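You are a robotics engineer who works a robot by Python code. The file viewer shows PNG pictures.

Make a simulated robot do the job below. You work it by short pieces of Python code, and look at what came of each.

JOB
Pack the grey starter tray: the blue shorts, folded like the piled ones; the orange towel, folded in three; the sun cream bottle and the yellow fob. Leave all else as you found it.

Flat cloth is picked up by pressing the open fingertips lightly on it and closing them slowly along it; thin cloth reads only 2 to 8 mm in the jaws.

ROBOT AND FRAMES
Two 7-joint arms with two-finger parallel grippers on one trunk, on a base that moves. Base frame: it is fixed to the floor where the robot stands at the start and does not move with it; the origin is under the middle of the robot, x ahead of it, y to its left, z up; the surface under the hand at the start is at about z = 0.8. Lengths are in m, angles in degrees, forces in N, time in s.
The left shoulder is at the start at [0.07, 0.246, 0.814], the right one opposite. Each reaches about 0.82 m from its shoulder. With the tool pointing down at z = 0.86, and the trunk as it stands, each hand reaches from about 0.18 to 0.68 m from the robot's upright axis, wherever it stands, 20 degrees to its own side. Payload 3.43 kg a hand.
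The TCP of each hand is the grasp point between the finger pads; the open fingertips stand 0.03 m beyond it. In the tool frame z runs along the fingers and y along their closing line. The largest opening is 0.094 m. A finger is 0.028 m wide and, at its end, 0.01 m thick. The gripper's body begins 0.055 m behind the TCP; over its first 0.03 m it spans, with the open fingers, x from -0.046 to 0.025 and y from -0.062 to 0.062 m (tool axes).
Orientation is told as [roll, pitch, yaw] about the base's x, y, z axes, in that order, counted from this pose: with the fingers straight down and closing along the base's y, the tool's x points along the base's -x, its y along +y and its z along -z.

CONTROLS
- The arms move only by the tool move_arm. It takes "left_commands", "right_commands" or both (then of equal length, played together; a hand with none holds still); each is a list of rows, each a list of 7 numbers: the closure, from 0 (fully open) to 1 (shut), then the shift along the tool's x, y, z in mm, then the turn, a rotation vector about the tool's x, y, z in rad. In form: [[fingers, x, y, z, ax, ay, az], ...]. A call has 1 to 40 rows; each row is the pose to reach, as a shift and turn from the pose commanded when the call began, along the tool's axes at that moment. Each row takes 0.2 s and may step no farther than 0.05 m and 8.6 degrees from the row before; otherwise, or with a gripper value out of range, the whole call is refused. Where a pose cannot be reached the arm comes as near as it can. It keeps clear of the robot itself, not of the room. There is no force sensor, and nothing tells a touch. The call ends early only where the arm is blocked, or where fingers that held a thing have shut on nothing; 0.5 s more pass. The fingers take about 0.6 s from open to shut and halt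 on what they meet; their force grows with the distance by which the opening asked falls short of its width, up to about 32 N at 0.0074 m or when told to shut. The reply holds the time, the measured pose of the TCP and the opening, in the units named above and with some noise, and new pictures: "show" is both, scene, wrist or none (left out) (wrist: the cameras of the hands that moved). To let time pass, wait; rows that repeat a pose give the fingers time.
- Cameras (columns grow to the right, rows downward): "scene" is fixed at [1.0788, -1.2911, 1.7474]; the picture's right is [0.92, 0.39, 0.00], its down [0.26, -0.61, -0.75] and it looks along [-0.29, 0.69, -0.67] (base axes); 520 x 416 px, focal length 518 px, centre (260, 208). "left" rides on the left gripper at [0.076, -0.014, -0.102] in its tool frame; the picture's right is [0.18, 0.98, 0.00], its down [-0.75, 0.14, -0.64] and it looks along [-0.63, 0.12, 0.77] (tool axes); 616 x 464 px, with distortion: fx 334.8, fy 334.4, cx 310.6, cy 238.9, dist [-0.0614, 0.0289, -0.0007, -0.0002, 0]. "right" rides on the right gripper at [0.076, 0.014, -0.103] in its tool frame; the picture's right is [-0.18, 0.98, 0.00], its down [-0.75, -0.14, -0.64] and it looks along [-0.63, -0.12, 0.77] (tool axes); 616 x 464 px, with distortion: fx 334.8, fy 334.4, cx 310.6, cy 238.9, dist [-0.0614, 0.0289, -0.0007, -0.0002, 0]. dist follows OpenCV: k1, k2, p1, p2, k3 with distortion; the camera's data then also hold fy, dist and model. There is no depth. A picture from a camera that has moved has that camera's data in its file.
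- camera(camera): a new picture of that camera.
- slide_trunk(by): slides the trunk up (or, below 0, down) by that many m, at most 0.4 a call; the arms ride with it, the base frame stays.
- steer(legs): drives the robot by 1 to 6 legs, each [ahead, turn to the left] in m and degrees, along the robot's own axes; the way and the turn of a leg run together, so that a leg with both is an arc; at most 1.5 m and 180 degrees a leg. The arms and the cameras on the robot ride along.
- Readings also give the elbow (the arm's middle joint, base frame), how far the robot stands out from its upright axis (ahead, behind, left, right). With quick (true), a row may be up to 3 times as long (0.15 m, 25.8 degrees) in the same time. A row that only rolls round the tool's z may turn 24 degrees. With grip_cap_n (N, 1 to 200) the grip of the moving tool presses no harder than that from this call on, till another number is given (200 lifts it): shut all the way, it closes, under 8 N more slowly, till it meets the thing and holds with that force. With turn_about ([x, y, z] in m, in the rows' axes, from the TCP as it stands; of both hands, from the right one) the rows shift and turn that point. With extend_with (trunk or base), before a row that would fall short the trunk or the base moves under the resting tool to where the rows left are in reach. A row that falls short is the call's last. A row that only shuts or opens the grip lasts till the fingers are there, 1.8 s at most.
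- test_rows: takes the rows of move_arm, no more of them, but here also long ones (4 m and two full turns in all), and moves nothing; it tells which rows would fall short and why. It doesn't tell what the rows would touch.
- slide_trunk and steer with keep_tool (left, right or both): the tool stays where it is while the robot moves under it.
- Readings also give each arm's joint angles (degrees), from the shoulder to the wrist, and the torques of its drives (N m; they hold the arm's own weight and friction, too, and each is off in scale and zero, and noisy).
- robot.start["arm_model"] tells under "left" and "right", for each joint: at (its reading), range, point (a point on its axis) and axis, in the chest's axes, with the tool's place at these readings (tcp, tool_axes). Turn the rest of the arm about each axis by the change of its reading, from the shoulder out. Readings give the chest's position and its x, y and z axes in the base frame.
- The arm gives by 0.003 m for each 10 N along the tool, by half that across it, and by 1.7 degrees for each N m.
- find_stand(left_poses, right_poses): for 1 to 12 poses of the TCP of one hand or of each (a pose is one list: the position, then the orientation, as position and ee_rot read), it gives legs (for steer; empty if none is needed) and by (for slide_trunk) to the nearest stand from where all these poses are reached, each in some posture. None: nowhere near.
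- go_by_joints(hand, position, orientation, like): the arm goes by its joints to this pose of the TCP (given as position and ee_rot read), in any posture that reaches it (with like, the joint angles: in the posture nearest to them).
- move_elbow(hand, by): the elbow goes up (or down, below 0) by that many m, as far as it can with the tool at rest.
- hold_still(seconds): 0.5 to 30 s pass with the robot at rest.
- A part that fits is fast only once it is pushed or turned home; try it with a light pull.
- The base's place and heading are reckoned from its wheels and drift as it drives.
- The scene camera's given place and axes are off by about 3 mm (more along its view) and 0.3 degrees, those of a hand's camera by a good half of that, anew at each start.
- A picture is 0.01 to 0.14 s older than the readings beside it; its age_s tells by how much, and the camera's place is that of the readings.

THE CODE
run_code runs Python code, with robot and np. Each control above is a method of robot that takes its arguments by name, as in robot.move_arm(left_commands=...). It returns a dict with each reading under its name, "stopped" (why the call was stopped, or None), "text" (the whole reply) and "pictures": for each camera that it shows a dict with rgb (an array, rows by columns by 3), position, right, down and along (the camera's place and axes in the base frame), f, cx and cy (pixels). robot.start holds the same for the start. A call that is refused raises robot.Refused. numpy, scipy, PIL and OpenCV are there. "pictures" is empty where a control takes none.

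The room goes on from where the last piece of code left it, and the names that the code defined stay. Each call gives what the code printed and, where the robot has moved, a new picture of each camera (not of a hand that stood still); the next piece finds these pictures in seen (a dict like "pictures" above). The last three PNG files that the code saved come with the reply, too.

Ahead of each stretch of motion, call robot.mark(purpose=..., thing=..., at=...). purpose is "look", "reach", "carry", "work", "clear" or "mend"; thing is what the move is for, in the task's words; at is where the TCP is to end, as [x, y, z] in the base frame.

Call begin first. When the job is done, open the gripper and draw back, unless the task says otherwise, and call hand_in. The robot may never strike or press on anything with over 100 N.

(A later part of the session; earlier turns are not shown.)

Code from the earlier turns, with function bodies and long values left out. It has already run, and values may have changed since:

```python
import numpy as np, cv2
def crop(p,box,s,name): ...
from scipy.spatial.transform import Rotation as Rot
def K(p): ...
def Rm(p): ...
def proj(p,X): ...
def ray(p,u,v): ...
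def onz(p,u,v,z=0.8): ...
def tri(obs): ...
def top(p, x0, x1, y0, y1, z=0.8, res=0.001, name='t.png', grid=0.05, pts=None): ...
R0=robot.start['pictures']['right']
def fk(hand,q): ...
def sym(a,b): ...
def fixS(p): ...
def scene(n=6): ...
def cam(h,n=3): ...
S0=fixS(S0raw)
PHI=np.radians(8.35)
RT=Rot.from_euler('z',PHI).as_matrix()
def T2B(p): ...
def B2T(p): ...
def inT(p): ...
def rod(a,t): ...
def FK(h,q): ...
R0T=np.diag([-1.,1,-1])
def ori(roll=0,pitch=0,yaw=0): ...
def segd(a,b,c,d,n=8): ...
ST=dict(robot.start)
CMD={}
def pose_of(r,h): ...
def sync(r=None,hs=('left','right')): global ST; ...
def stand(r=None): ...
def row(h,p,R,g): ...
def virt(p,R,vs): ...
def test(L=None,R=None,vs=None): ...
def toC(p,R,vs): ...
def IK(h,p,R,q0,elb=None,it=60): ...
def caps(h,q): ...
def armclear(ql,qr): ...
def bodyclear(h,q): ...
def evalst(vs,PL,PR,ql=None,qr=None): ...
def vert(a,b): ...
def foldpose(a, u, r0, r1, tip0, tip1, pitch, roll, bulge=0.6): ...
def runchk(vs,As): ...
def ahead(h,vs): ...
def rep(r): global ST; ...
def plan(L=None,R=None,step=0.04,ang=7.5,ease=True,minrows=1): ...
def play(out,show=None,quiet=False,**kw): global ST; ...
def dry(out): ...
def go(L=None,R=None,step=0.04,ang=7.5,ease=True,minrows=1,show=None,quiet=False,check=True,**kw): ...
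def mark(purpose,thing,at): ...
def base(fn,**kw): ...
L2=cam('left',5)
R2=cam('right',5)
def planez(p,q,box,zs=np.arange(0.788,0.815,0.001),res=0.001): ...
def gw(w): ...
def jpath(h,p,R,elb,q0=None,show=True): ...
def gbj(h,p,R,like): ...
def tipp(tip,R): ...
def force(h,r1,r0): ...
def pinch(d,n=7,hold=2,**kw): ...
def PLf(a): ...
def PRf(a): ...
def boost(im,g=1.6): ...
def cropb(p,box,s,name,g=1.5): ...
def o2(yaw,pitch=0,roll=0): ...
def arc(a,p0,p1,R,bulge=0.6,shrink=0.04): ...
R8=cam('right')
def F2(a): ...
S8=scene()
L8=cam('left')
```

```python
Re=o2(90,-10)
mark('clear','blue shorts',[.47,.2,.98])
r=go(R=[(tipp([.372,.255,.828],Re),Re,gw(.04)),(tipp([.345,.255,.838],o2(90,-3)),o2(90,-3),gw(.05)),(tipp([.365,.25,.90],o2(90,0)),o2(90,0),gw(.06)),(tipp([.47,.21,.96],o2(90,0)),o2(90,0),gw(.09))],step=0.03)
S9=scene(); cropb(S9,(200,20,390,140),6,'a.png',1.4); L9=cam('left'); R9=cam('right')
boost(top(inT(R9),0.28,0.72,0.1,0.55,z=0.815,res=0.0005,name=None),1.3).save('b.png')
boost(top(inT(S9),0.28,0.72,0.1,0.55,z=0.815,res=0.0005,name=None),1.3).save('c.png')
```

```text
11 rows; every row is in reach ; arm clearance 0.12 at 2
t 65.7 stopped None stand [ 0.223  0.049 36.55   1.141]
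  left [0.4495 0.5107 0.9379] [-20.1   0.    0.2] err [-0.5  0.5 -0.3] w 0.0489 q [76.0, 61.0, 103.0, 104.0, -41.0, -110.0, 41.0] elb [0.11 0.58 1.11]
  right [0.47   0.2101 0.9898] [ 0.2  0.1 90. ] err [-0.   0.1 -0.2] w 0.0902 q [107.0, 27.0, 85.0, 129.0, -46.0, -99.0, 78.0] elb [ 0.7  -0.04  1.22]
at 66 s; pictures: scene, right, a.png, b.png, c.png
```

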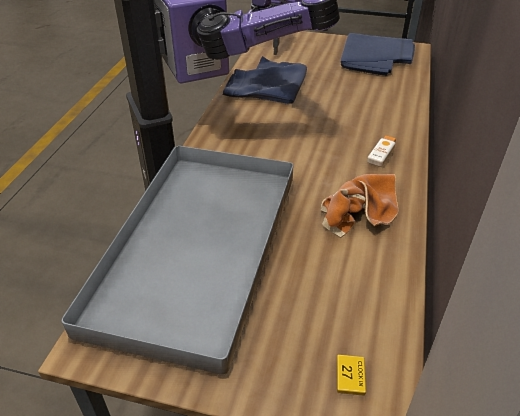

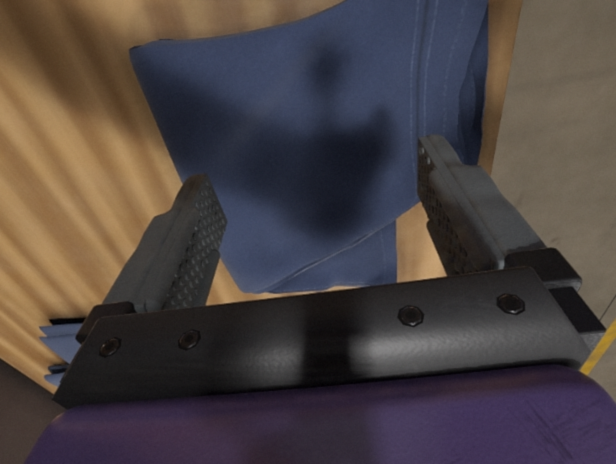

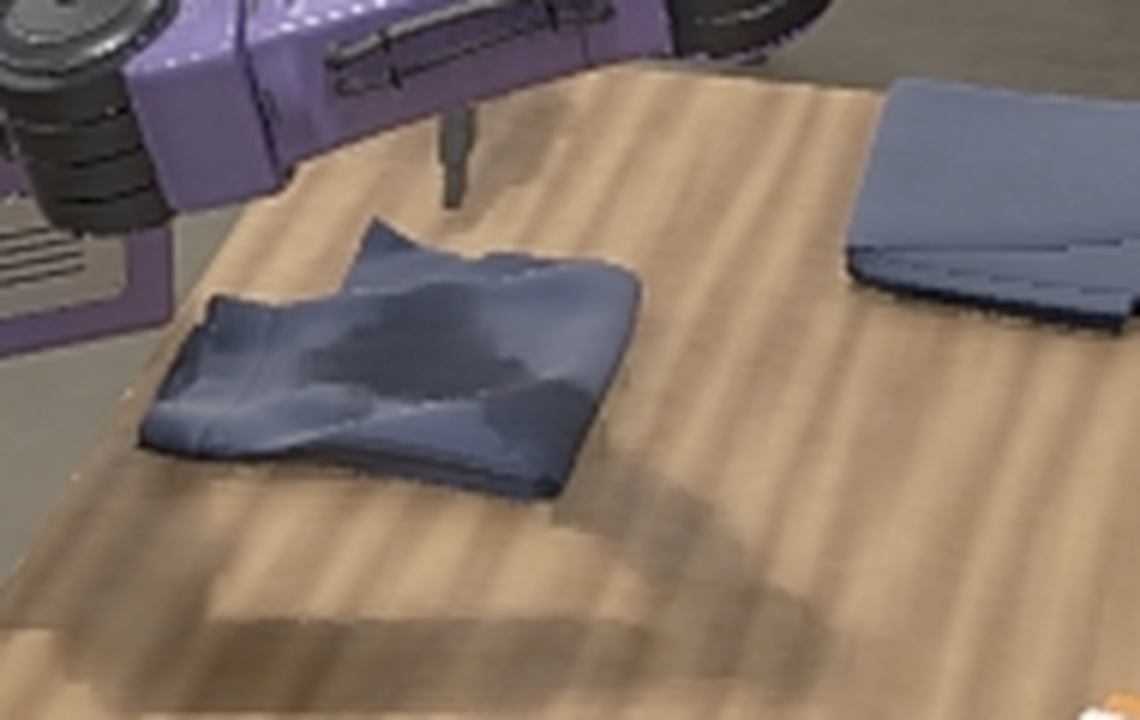

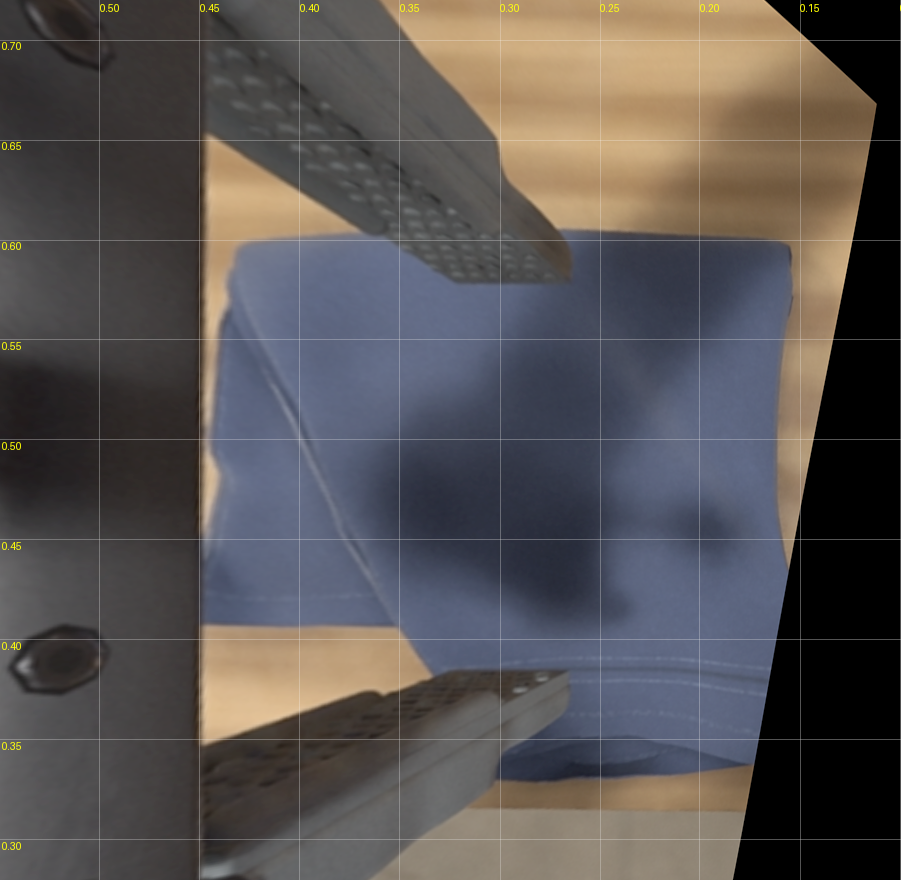

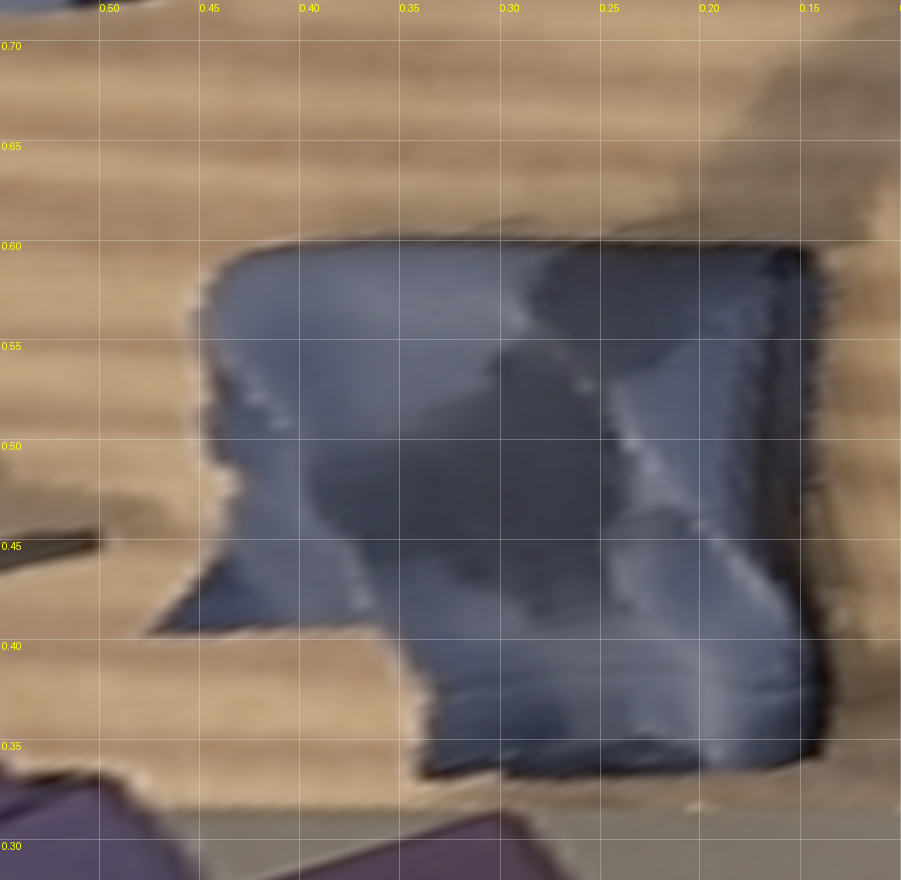

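```python
cropb(S0,(70,190,150,290),9,'a.png',1.5); cropb(S0,(30,350,130,416),9,'b.png',1.8)
for z in(0.1,0.2,0.25,0.3): print(z,[onz(S0,30+u/4,v/4,z).round(3).tolist() for u,v in[(252,868),(210,925),(228,1040),(245,1060),(245,1090),(465,757)]])
for z in (0.6,0.65,0.7,0.75): print(z,[B2T(onz(S0,u/4,300+v/4,z)).round(3).tolist() for u,v in[(282,347),(343,362),(410,378)]])
print('R0 leg foot',B2T(onz(R0,82,112,0.0)).round(3),B2T(onz(R0,75,107,0.0)).round(3))
RgR=o2(90,8); RgL=o2(-90,8)
oL=[(tipp([.56,.42,.90],o2(-60,5)),o2(-60,5),0),(tipp([.592,.385,.86],RgL),RgL,0),(tipp([.592,.385,.81],RgL),RgL,0),(tipp([.55,.385,.81],RgL),RgL,0),(tipp([.5,.385,1.12],o2(-90)),o2(-90),0)]
oR=[(tipp([.55,.205,.92],RgR),RgR,0),(tipp([.592,.205,.86],RgR),RgR,0),(tipp([.592,.205,.81],RgR),RgR,0),(tipp([.55,.205,.81],RgR),RgR,0),(tipp([.5,.205,1.12],o2(90)),o2(90),0)]
dry(plan(oL,oR))
```

```text
0.1 [[-0.323, 0.052, 0.1], [-0.309, -0.045, 0.1], [-0.182, -0.183, 0.1], [-0.147, -0.199, 0.1], [-0.122, -0.234, 0.1], [-0.203, 0.324, 0.1]]
0.2 [[-0.238, -0.029, 0.2], [-0.225, -0.121, 0.2], [-0.105, -0.25, 0.2], [-0.073, -0.266, 0.2], [-0.049, -0.298, 0.2], [-0.125, 0.226, 0.2]]
0.25 [[-0.195, -0.07, 0.25], [-0.182, -0.159, 0.25], [-0.067, -0.284, 0.25], [-0.036, -0.299, 0.25], [-0.013, -0.33, 0.25], [-0.086, 0.177, 0.25]]
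0.3 [[-0.153, -0.111, 0.3], [-0.14, -0.196, 0.3], [-0.029, -0.317, 0.3], [0.001, -0.332, 0.3], [0.024, -0.363, 0.3], [-0.047, 0.128, 0.3]]
0.6 [[0.285, -0.924, 0.6], [0.326, -0.924, 0.6], [0.369, -0.923, 0.6]]
0.65 [[0.311, -0.946, 0.65], [0.35, -0.946, 0.65], [0.391, -0.946, 0.65]]
0.7 [[0.337, -0.969, 0.7], [0.374, -0.968, 0.7], [0.413, -0.968, 0.7]]
0.75 [[0.363, -0.991, 0.75], [0.398, -0.991, 0.75], [0.436, -0.99, 0.75]]
R0 leg foot [ 0.364 -0.932  0.   ] [ 0.343 -0.942  0.   ]
31 rows; every row is in reach ; arm clearance 0.08 at 29
at 66 s; pictures: scene, a.png, b.png
```

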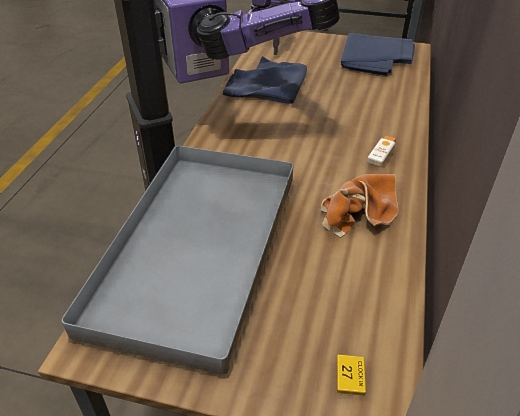

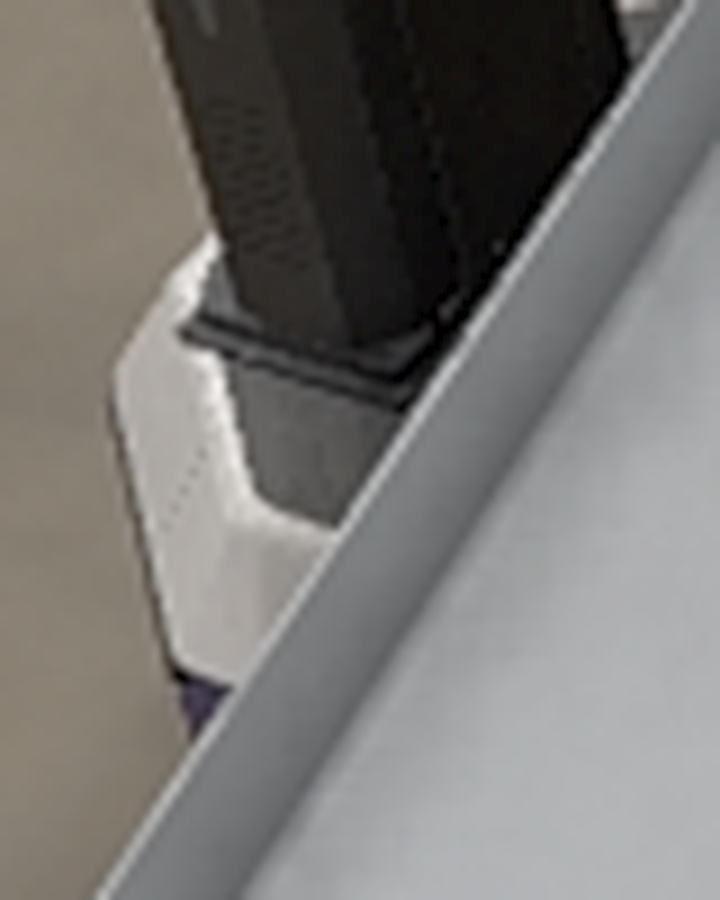

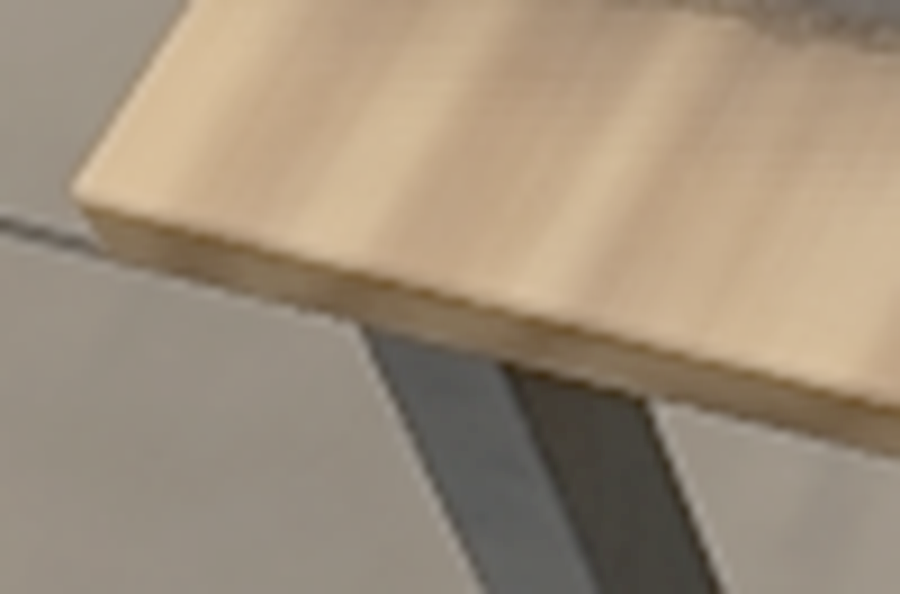

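```python
mark('reach','blue shorts',tipp([.592,.205,.81],RgR))
r=go(L=[(tipp([.56,.42,.90],o2(-60,5)),o2(-60,5),gw(.085)),(tipp([.592,.385,.86],RgL),RgL,gw(.09))],
     R=[(tipp([.565,.205,.91],RgR),RgR,gw(.09)),(tipp([.592,.205,.86],RgR),RgR,gw(.09))],ang=8)
La=cam('left'); Ra=cam('right')
boost(top(inT(Ra),0.42,0.72,0.12,0.48,z=0.818,res=0.0005,name=None),1.3).save('a.png')
boost(top(inT(La),0.42,0.72,0.12,0.48,z=0.818,res=0.0005,name=None),1.3).save('b.png')
```

```text
14 rows; every row is in reach ; arm clearance 0.08 at 13
t 69.1 stopped None stand [ 0.223  0.049 36.55   1.141]
  left [0.5958 0.3851 0.8896] [ -7.9   0.  -90.1] err [-0.3  0.1 -0.1] w 0.0897 q [70.0, 18.0, 105.0, 83.0, -60.0, -130.0, -18.0] elb [0.31 0.5  1.05]
  right [0.5962 0.2048 0.8895] [ 8.1  0.  90.2] err [-0.  -0.2 -0.2] w 0.0902 q [89.0, 44.0, 81.0, 118.0, -60.0, -94.0, 48.0] elb [ 0.71 -0.11  1.13]
at 69 s; pictures: scene, right, left, a.png, b.png
```

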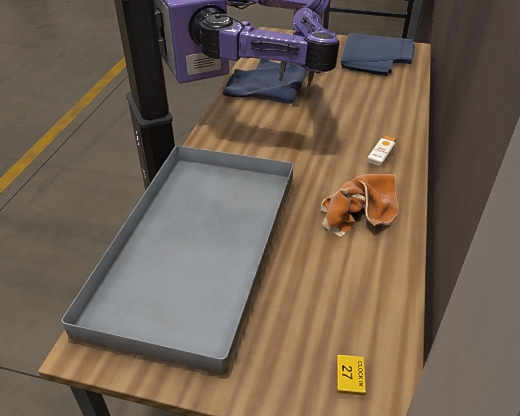

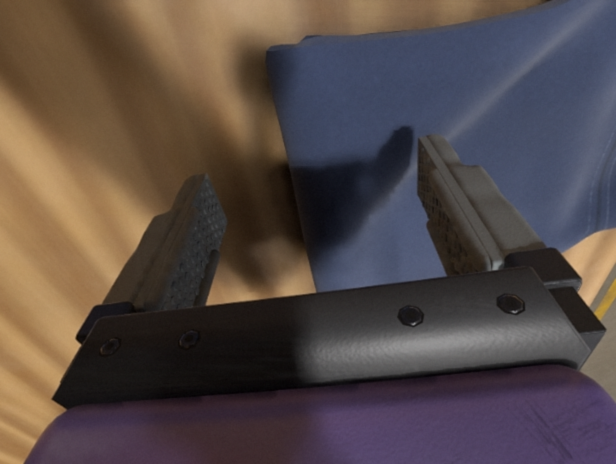

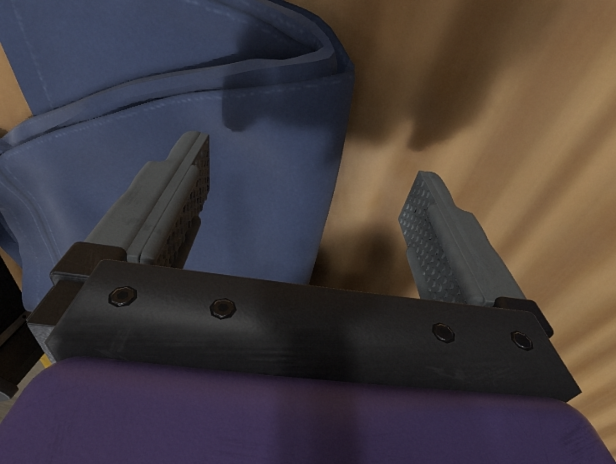

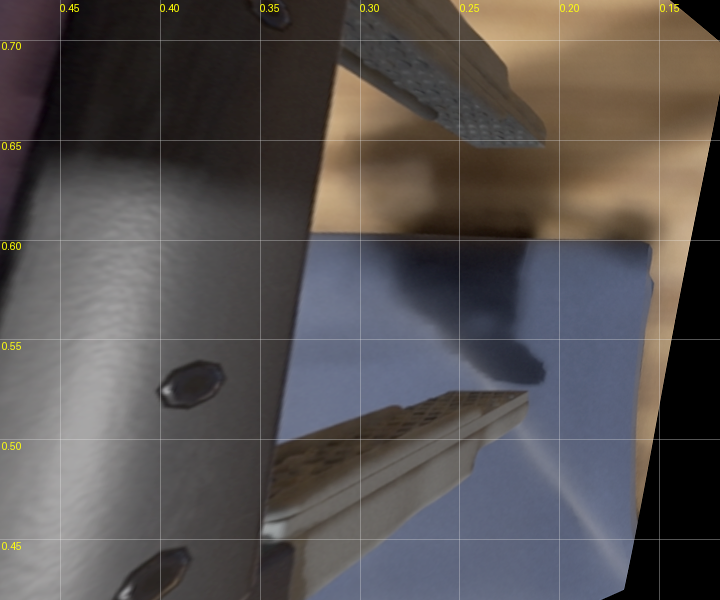

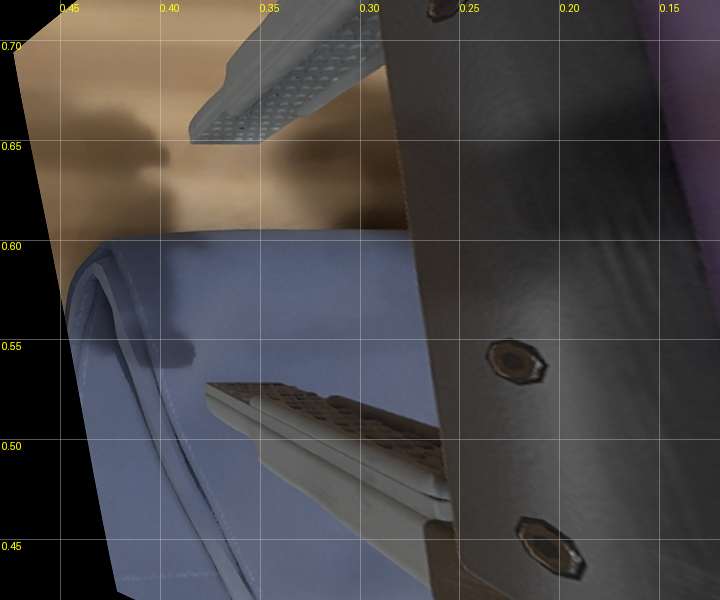

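```python
def scoop(N,yaw,w,p):
    R=o2(yaw,p); we=max(w,0.016); t=np.radians(p)
    return (tipp(np.array(N)+we/2*np.array([np.cos(t),0,-np.sin(t)]),R),R,gw(w))
rprev=ST
r=go(L=[scoop([.541,.375,.835],-90,.09,8),scoop([.541,.375,.811],-90,.09,8)],R=[scoop([.54,.205,.835],90,.09,8),scoop([.54,.205,.8115],90,.09,8)],step=0.014)
print(force('left',r,rprev),force('right',r,rprev))
ws=[.08,.07,.06,.05,.04,.03,.02,.01,0,0]; ps=[8.6,9.4,10.5,12,13.5,15,16,16,16,16]
oo={'left':[scoop([.541+.0005*i,.375,.811],-90,w,p) for i,(w,p) in enumerate(zip(ws,ps))],'right':[scoop([.54+.0005*i,.205,.8115],90,w,p) for i,(w,p) in enumerate(zip(ws,ps))]}
print(dry(oo))
```

```text
6 rows; every row is in reach ; arm clearance 0.07 at 3
t 70.7 stopped None stand [ 0.223  0.049 36.55   1.14 ]
  left [0.5892 0.3754 0.8369] [ -7.6   0.  -90. ] err [-0.6  0.4  2.5] w 0.0896 q [63.0, 18.0, 106.0, 83.0, -70.0, -125.0, -21.0] elb [0.3  0.49 1.02]
  right [0.5884 0.2051 0.8371] [ 7.7 -0.1 90.1] err [-0.3  0.1  2.2] w 0.0902 q [82.0, 42.0, 79.0, 116.0, -69.0, -89.0, 47.0] elb [ 0.71 -0.11  1.1 ]
[-4.8  0.9 -3.4] [-3.1 -1.1 -3.1]
10 rows; every row is in reach ; arm clearance 0.07 at 6
True
at 71 s; pictures: scene, right, left
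```

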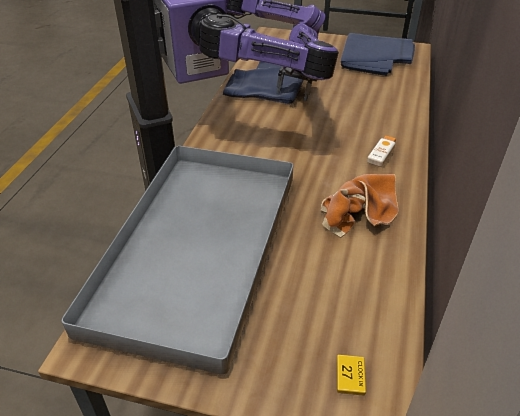

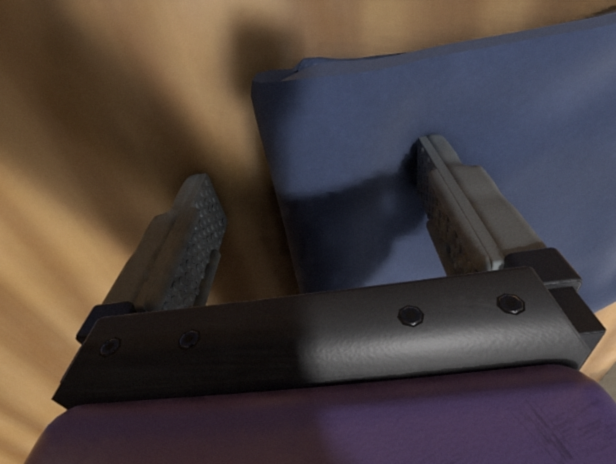

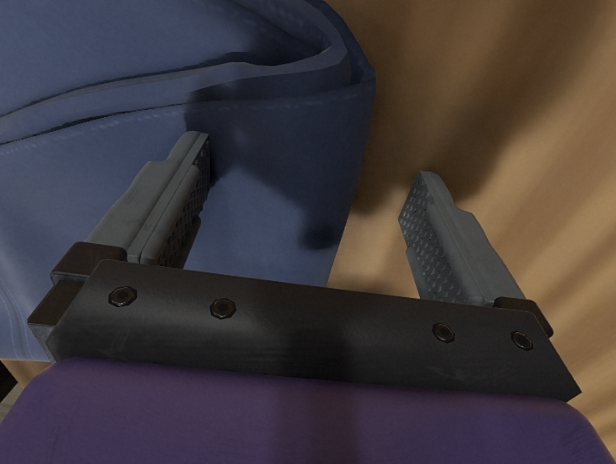

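```python
oo={'left':[scoop([.541+.0005*i,.375,.811-.0003*i],-90,w,p) for i,(w,p) in enumerate(zip(ws,ps))],'right':[scoop([.54+.0005*i,.205,.8115-.0003*i],90,w,p) for i,(w,p) in enumerate(zip(ws,ps))]}
r=play(oo); print(force('left',r,rprev),force('right',r,rprev))
cropb(cam('left'),(100,0,520,300),2.5,'a.png'); cropb(cam('right'),(100,0,520,300),2.5,'b.png')
```

```text
t 73.2 stopped None stand [ 0.223  0.049 36.55   1.141]
  left [0.56   0.3736 0.8401] [-15.7  -0.3 -89.9] err [-1.5 -1.4  5.2] w 0.0085 q [66.0, 19.0, 101.0, 83.0, -57.0, -131.0, -16.0] elb [0.3  0.5  1.03]
  right [0.5588 0.2044 0.8398] [15.9 -0.2 90. ] err [-1.7 -0.6  4.4] w 0.0109 q [79.0, 42.0, 81.0, 116.0, -64.0, -87.0, 44.0] elb [ 0.71 -0.11  1.09]
[ -0.1   2.  -12.7] [-2.4 -3.  -6.8]
at 73 s; pictures: scene, right, left, a.png, b.png
```

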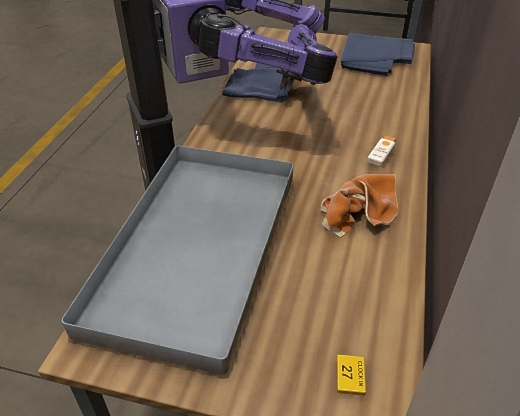

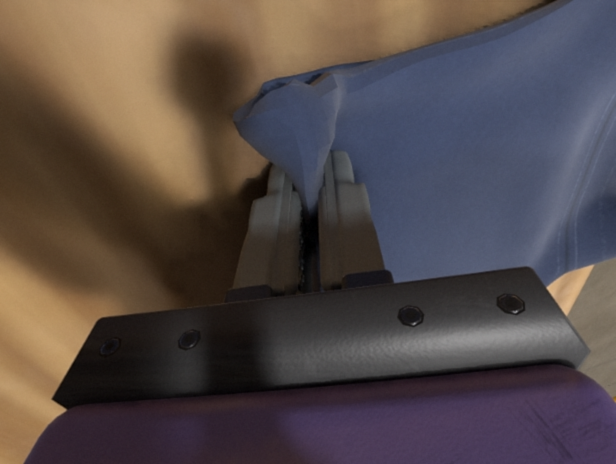

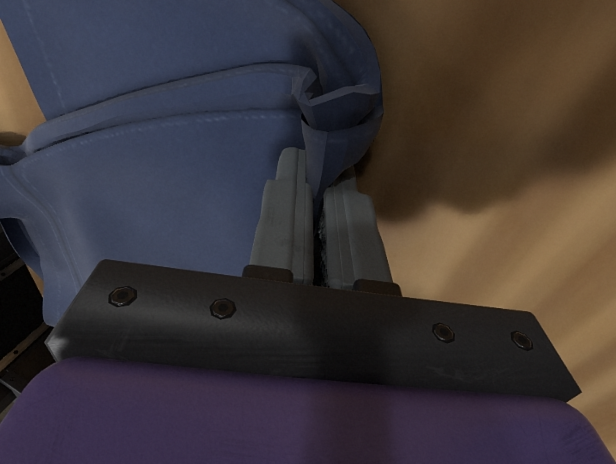

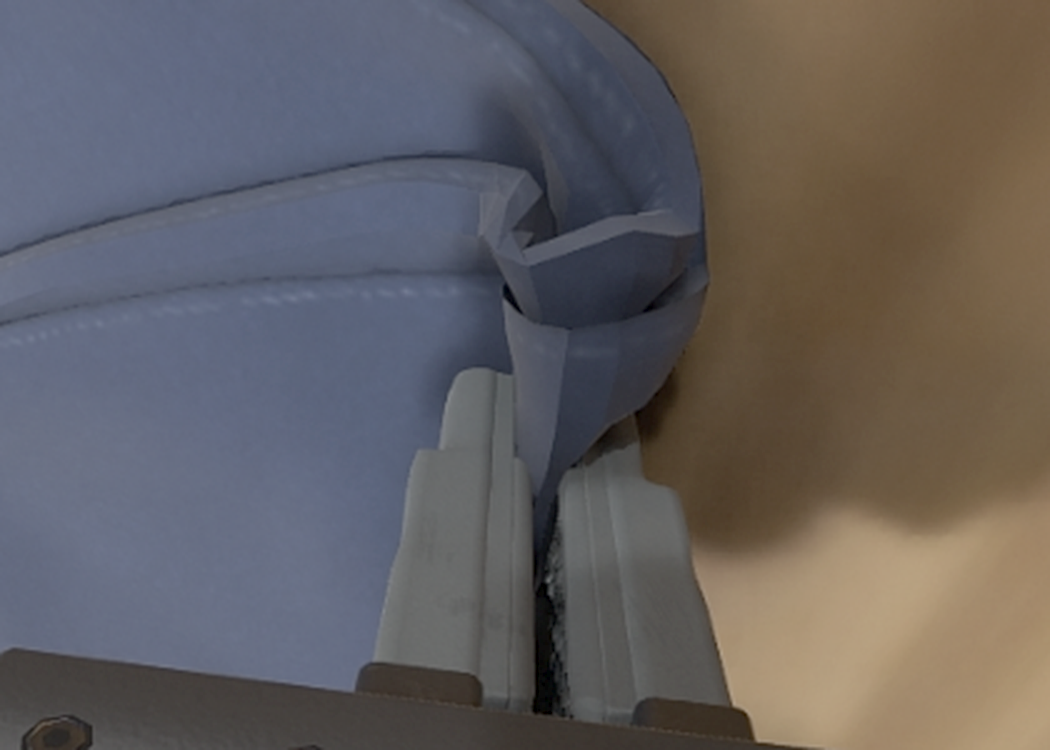

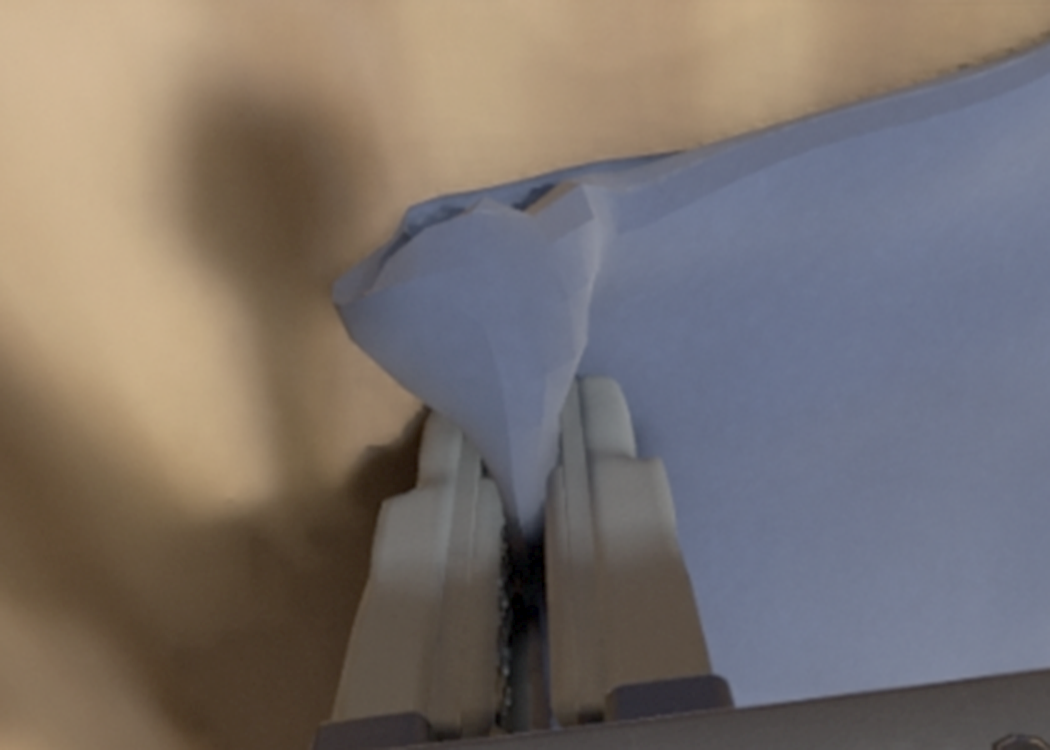

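```python
mark('carry','blue shorts',[.6,-.843,.85])
path=[(.545,.86,12),(.515,.96,6),(.495,1.05,2),(.49,1.115,0)]
r=go(L=[(tipp([u,.375,z],o2(-90,p)),o2(-90,p)) for u,z,p in path],R=[(tipp([u,.205,z],o2(90,p)),o2(90,p)) for u,z,p in path],step=0.028)
Sb=scene(); cropb(Sb,(190,0,380,130),6,'a.png',1.5)
```

```text
13 rows; every row is in reach ; arm clearance 0.07 at 12
t 76.3 stopped None stand [ 0.223  0.049 36.55   1.14 ]
  left [0.4891 0.3746 1.1444] [  0.   -0.3 -89.9] err [-0.9 -0.4 -0.6] w 0.0081 q [106.0, 37.0, 105.0, 107.0, -15.0, -140.0, 3.0] elb [0.23 0.55 1.22]
  right [0.4888 0.205  1.1451] [-0.1 -0.1 89.9] err [-1.2 -0.   0.1] w 0.0106 q [126.0, 30.0, 93.0, 118.0, -15.0, -114.0, 74.0] elb [ 0.67 -0.08  1.3 ]
at 77 s; pictures: scene, right, left, a.png
```

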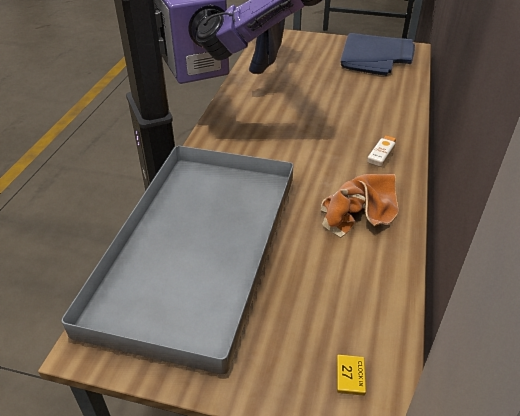

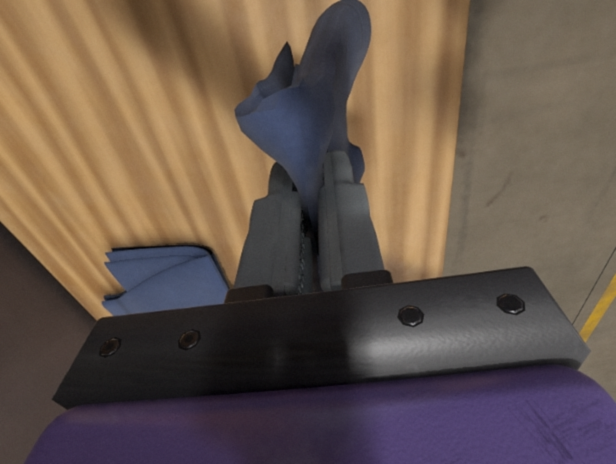

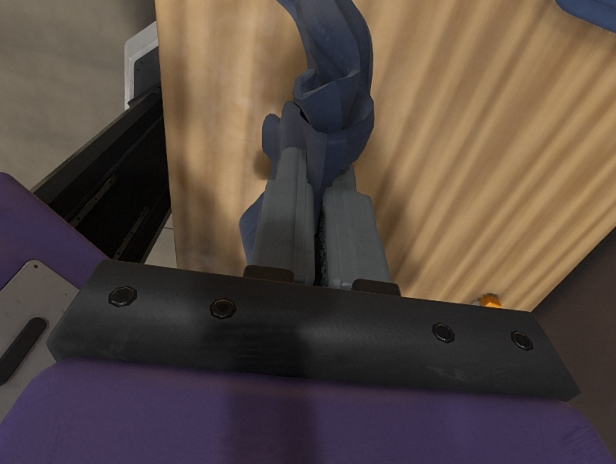

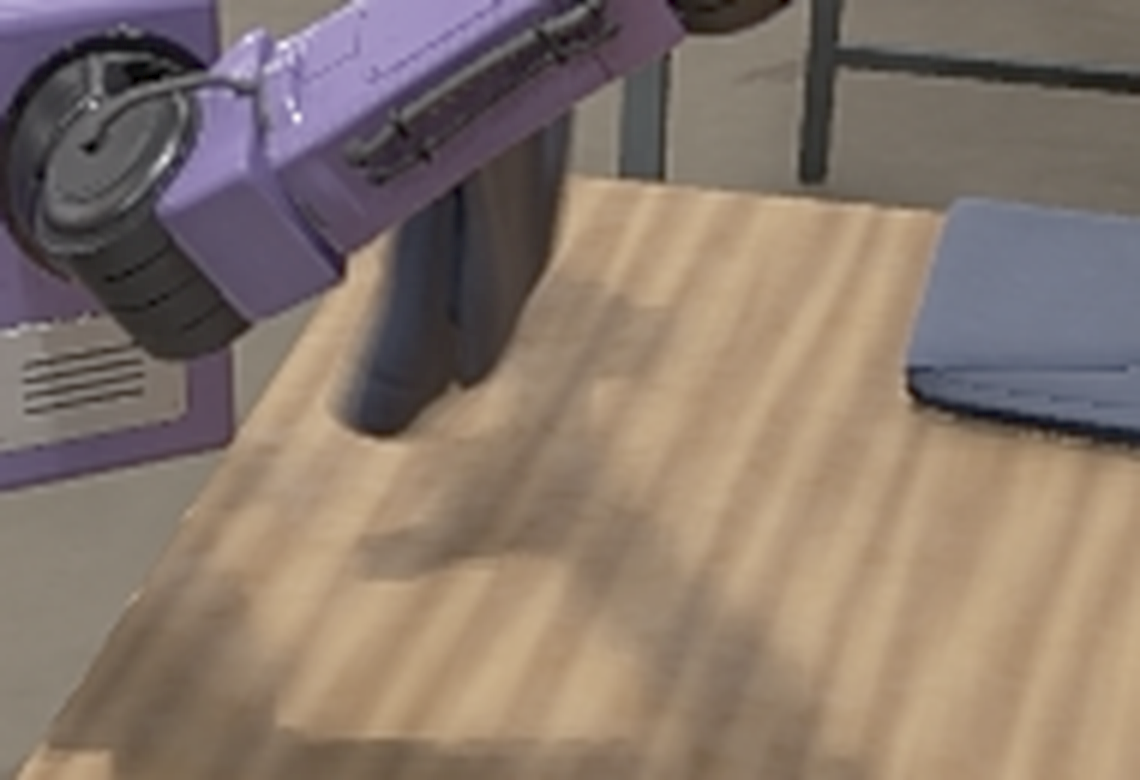

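```python
def onv(p,u,v,vv):
    q=inT(p); d=ray(q,u,v); return q['position']+d*(vv-q['position'][1])/d[1]
print([onv(Sb,190+380/6,435/6,v).round(3) for v in(.13,.15,.18)])
if onv(Sb,190+380/6,435/6,.17)[2]>0.868:
    r=base(robot.steer,legs=[[-0.19,-36.5],[0,-90],[0.58,0],[0.07,85]]); print(r['text'].splitlines()[-1])
```

```text
[array([0.46 , 0.13 , 0.919]), array([0.454, 0.15 , 0.909]), array([0.446, 0.18 , 0.893])]
t 91.9 stopped None stand [ 0.129 -0.648 -5.25   1.14 ]
  left [ 0.5469 -0.5884  1.1447] [   0.    -0.2 -132. ] err [0. 0. 0.] w 0.0078 q [106.0, 37.0, 105.0, 107.0, -16.0, -140.0, 2.0] elb [ 0.47 -0.28  1.22]
  right [ 0.4329 -0.7147  1.1442] [ 0.  -0.2 47.8] err [0. 0. 0.] w 0.0097 q [126.0, 31.0, 92.0, 118.0, -15.0, -114.0, 74.0] elb [ 0.37 -1.04  1.3 ]
chest axes: [[0.9986, 0.0528, -0.0003], [-0.0528, 0.9986, 0.0003], [0.0003, -0.0003, 1.0]]
at 92 s; pictures: scene, right, left
```

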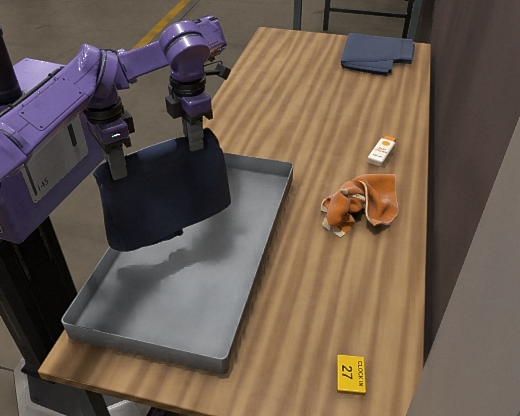

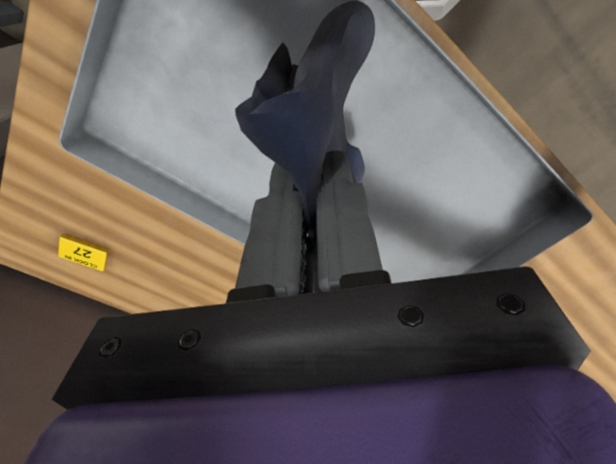

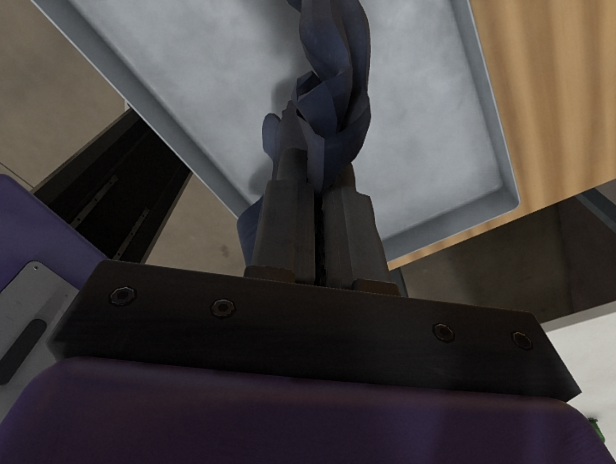

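```python
Sc=scene(); Lc=cam('left'); Rc=cam('right')
top(inT(Rc),0.25,1.05,-1.05,-0.2,z=0.858,res=0.0008,name='a.png')
top(inT(Lc),0.25,1.05,-1.05,-0.2,z=0.858,res=0.0008,name='b.png')
cropb(Sc,(60,80,280,300),4.5,'c.png',1.7)
for h in('left','right'):
    p,R=CMD[h]; print(h,[proj(inT(Sc),p+R@[dx,sy*0.015,0.03])[0].round(1).tolist() for dx in(-.014,.014) for sy in(-1,1)])
```

```text
left [[196.0, 145.8], [202.9, 152.8], [207.6, 141.7], [214.6, 148.5]]
right [[139.5, 176.2], [133.4, 168.4], [126.2, 181.1], [120.2, 173.2]]
at 93 s; pictures: a.png, b.png, c.png
```

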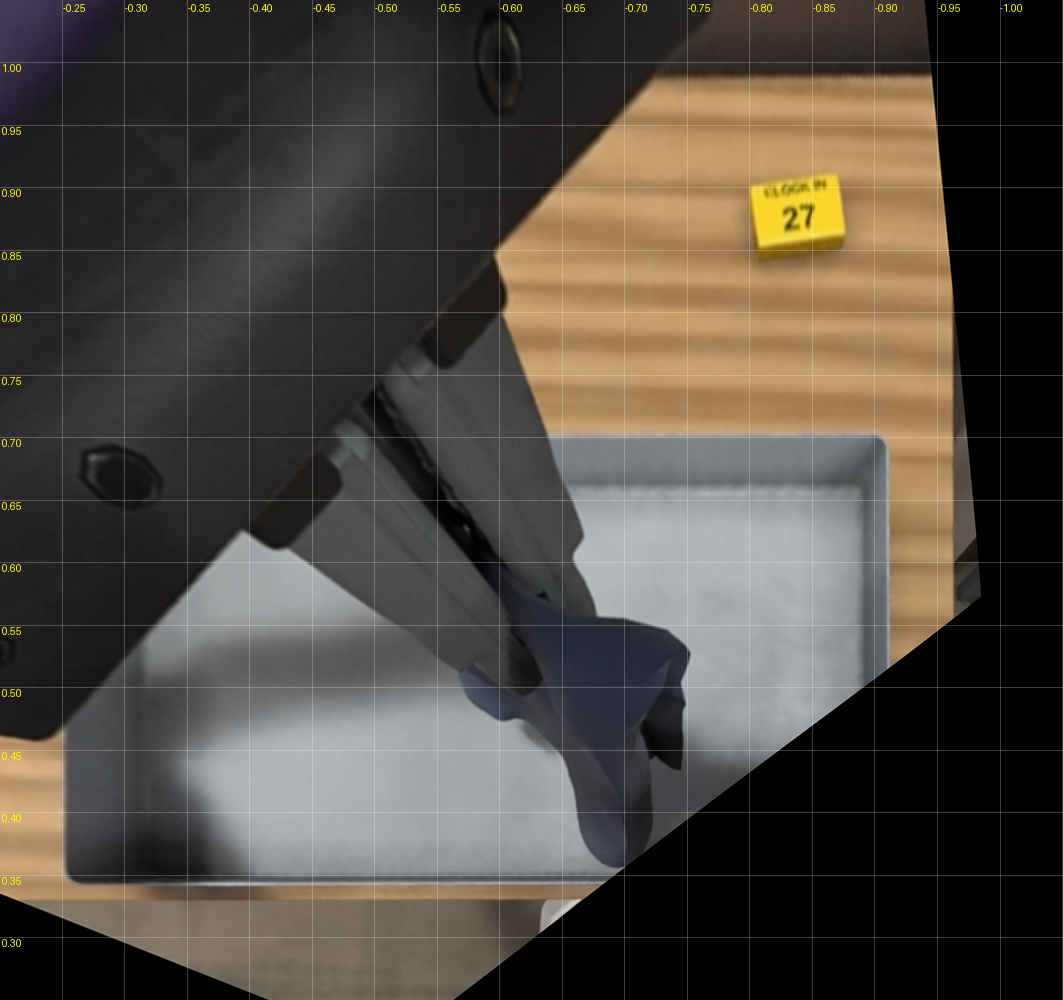

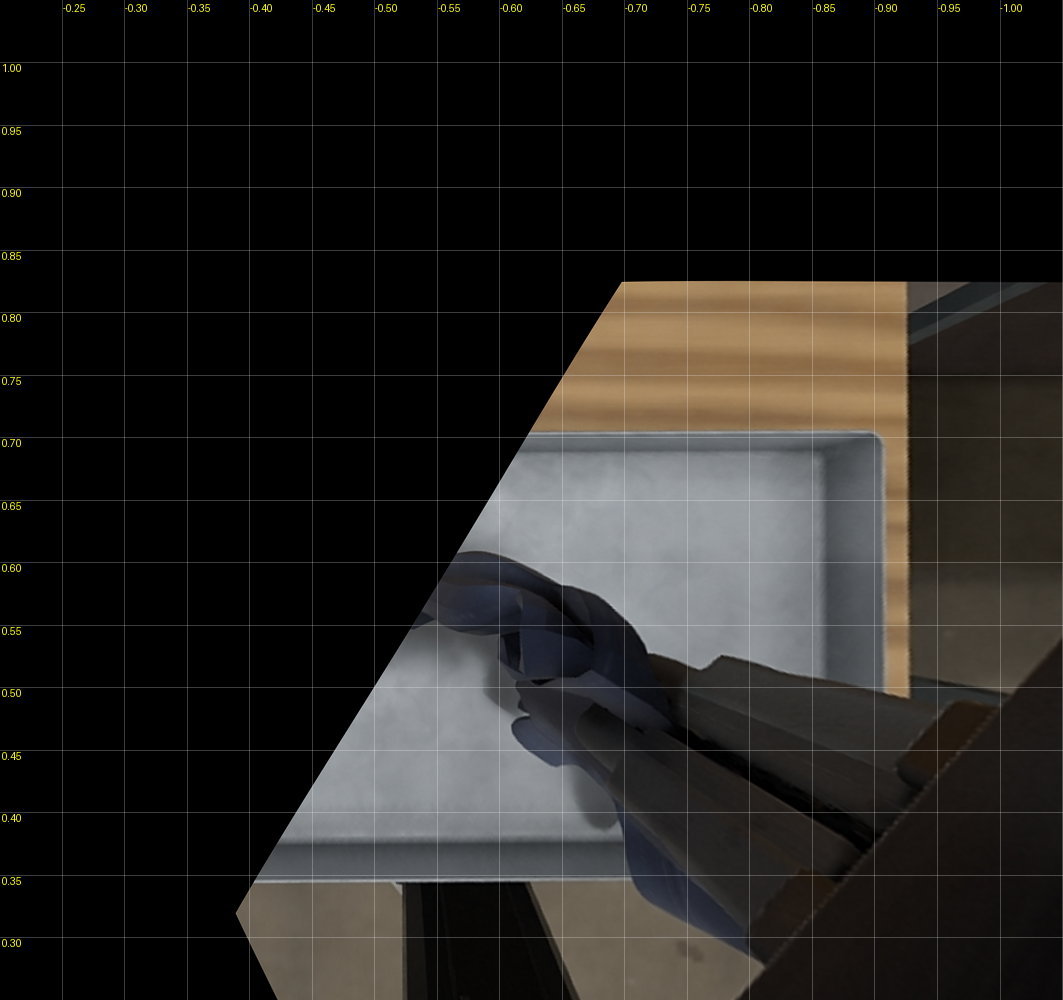

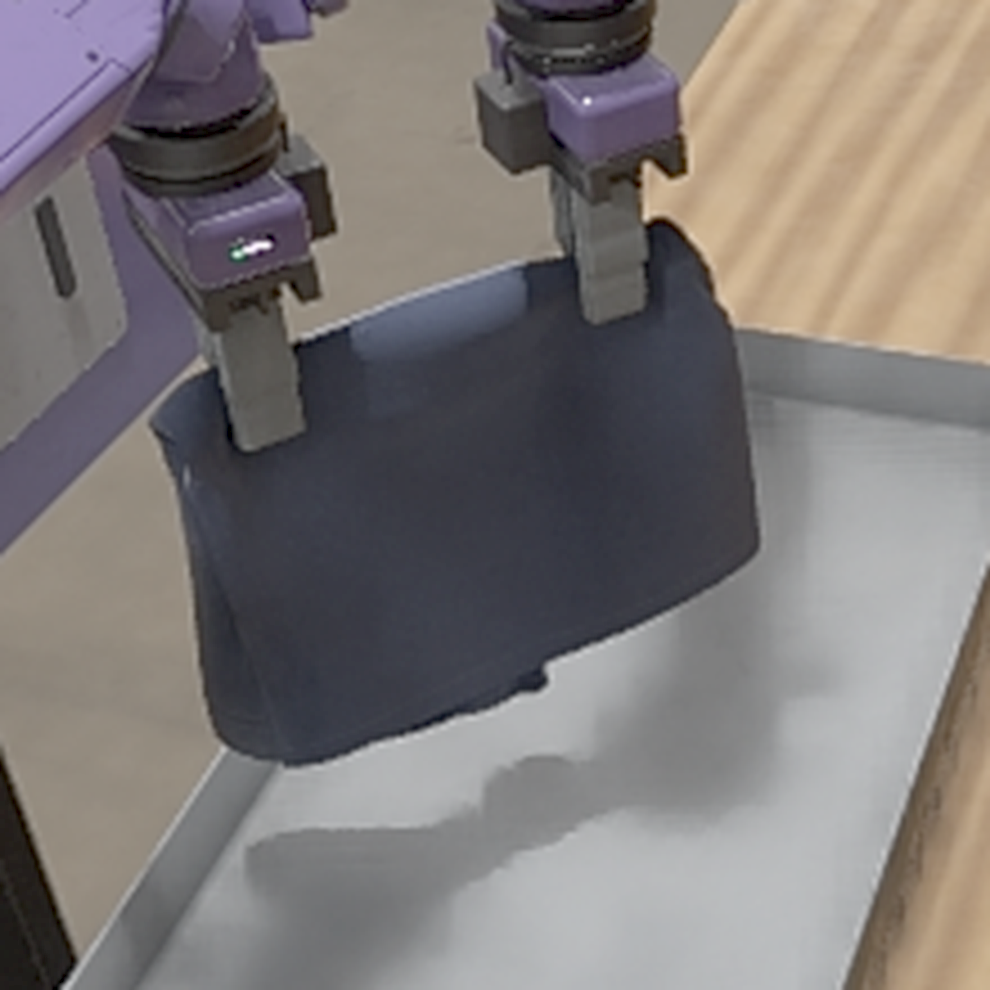

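```python
COR=np.array([0.,0.,0.])   # true = Rz(c2)*odom + (c0,c1), table axes
def RC(): return Rot.from_euler('z',COR[2],degrees=True).as_matrix()
def B2T(p): return RC()@RT.T@np.array(p,float)+[COR[0],COR[1],0]
def T2B(p): return RT@RC().T@(np.array(p,float)-[COR[0],COR[1],0])
def pose_of(r,h): return B2T(r[h+'_position']), RC()@RT.T@ori(*r[h+'_ee_rot'])
def stand(r=None):
    r=r or ST; x,y,t=r['robot x, y, heading']; p=B2T([x,y,0]); return np.array([p[0],p[1],t-np.degrees(PHI)+COR[2],r['chest position'][2]])
def inT(p):
    if p.get('T'): return p
    p=dict(p); p['T']=True
    if 'dist' in p:
        p['position']=B2T(p['position'])
        for k in('right','down','along'): p[k]=RC()@RT.T@np.array(p[k])
    else:
        for k in('position','right','down','along'): p[k]=RT.T@np.array(p[k])
    return p
def gbj(h,p,R,like):
    e=Rot.from_matrix(RT@RC().T@R@R0T).as_euler('xyz',degrees=True)
    r=robot.go_by_joints(hand=h,position=T2B(p).tolist(),orientation=e.tolist(),like=[float(x) for x in like]); sync(r,(h,)); rep(r); print(r['text'].splitlines()[-1]); return r
R2T=inT(R2); L2T=inT(L2)
def correct(du,dv,dth=0,about=None):
    # things appear at true+(du,dv), turned by dth about 'about': take that out
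    global COR
    a=np.array(about if about is not None else stand()[:2]); Rr=Rot.from_euler('z',-dth,degrees=True).as_matrix()[:2,:2]
    t=Rr@(COR[:2]-a-[du,dv])+a; COR=np.array([t[0],t[1],COR[2]-dth])
    for h in CMD:
        p,R=CMD[h]; p=p.copy(); p[:2]=Rr@(p[:2]-a-[du,dv])+a; CMD[h]=(p,Rot.from_euler('z',-dth,degrees=True).as_matrix()@R)
correct(0.021,0.005); rep(ST)
def pair(u,v,z,yaw=0,p=0,sep=0.17):
    d=np.array([-np.sin(np.radians(yaw)),np.cos(np.radians(yaw)),0])*sep/2; c=np.array([u,v,z]); Z=Rot.from_euler('z',yaw,degrees=True).as_matrix()
    RL=Z@o2(-90,p); RR=Z@o2(90,p)
    return (tipp(c+d,RL),RL),(tipp(c-d,RR),RR)
A=[pair(.43,-.705,1.11,-21),pair(.392,-.748,1.10,0,0),pair(.39,-.748,1.045,0,2)]
B=[pair(u,-.748,z,0,p) for u,z,p in[(.397,1.012,6),(.42,.968,10),(.45,.941,13),(.493,.92,16),(.542,.885,20),(.585,.846,24),(.603,.826,26)]]
if dry(plan([a[0] for a in A+B],[a[1] for a in A+B],step=0.025)):
    mark('carry','blue shorts',B[-1][1][0])
    r=go([a[0] for a in A],[a[1] for a in A],step=0.025,ang=6)
    Sd=scene(); cropb(Sd,(30,130,270,400),4,'a.png',1.6)
```

```text
t 91.9 stopped None stand [ 0.108 -0.653 -5.25   1.14 ]
  left [ 0.5259 -0.5934  1.1447] [   0.    -0.2 -132. ] err [0. 0. 0.] w 0.0078 q [106.0, 37.0, 105.0, 107.0, -16.0, -140.0, 2.0] elb [ 0.45 -0.29  1.22]
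  right [ 0.4119 -0.7197  1.1442] [ 0.  -0.2 47.8] err [0. 0. 0.] w 0.0097 q [126.0, 31.0, 92.0, 118.0, -15.0, -114.0, 74.0] elb [ 0.35 -1.05  1.3 ]
23 rows; every row is in reach ; arm clearance 0.069 at 4
11 rows; every row is in reach ; arm clearance 0.069 at 5
t 95.8 stopped None stand [ 0.108 -0.653 -5.25   1.14 ]
  left [ 0.3908 -0.6625  1.0747] [ -1.9   0.  -90.4] err [-0.3  0.5 -0.3] w 0.0078 q [115.0, 28.0, 94.0, 126.0, -27.0, -108.0, 48.0] elb [ 0.45 -0.33  1.26]
  right [ 0.3908 -0.832   1.075 ] [ 1.6  0.3 89.8] err [-0.3  1.   0. ] w 0.0097 q [107.0, 56.0, 101.0, 138.0, -20.0, -124.0, 33.0] elb [ 0.31 -1.15  1.2 ]
at 96 s; pictures: scene, right, left, a.png
```

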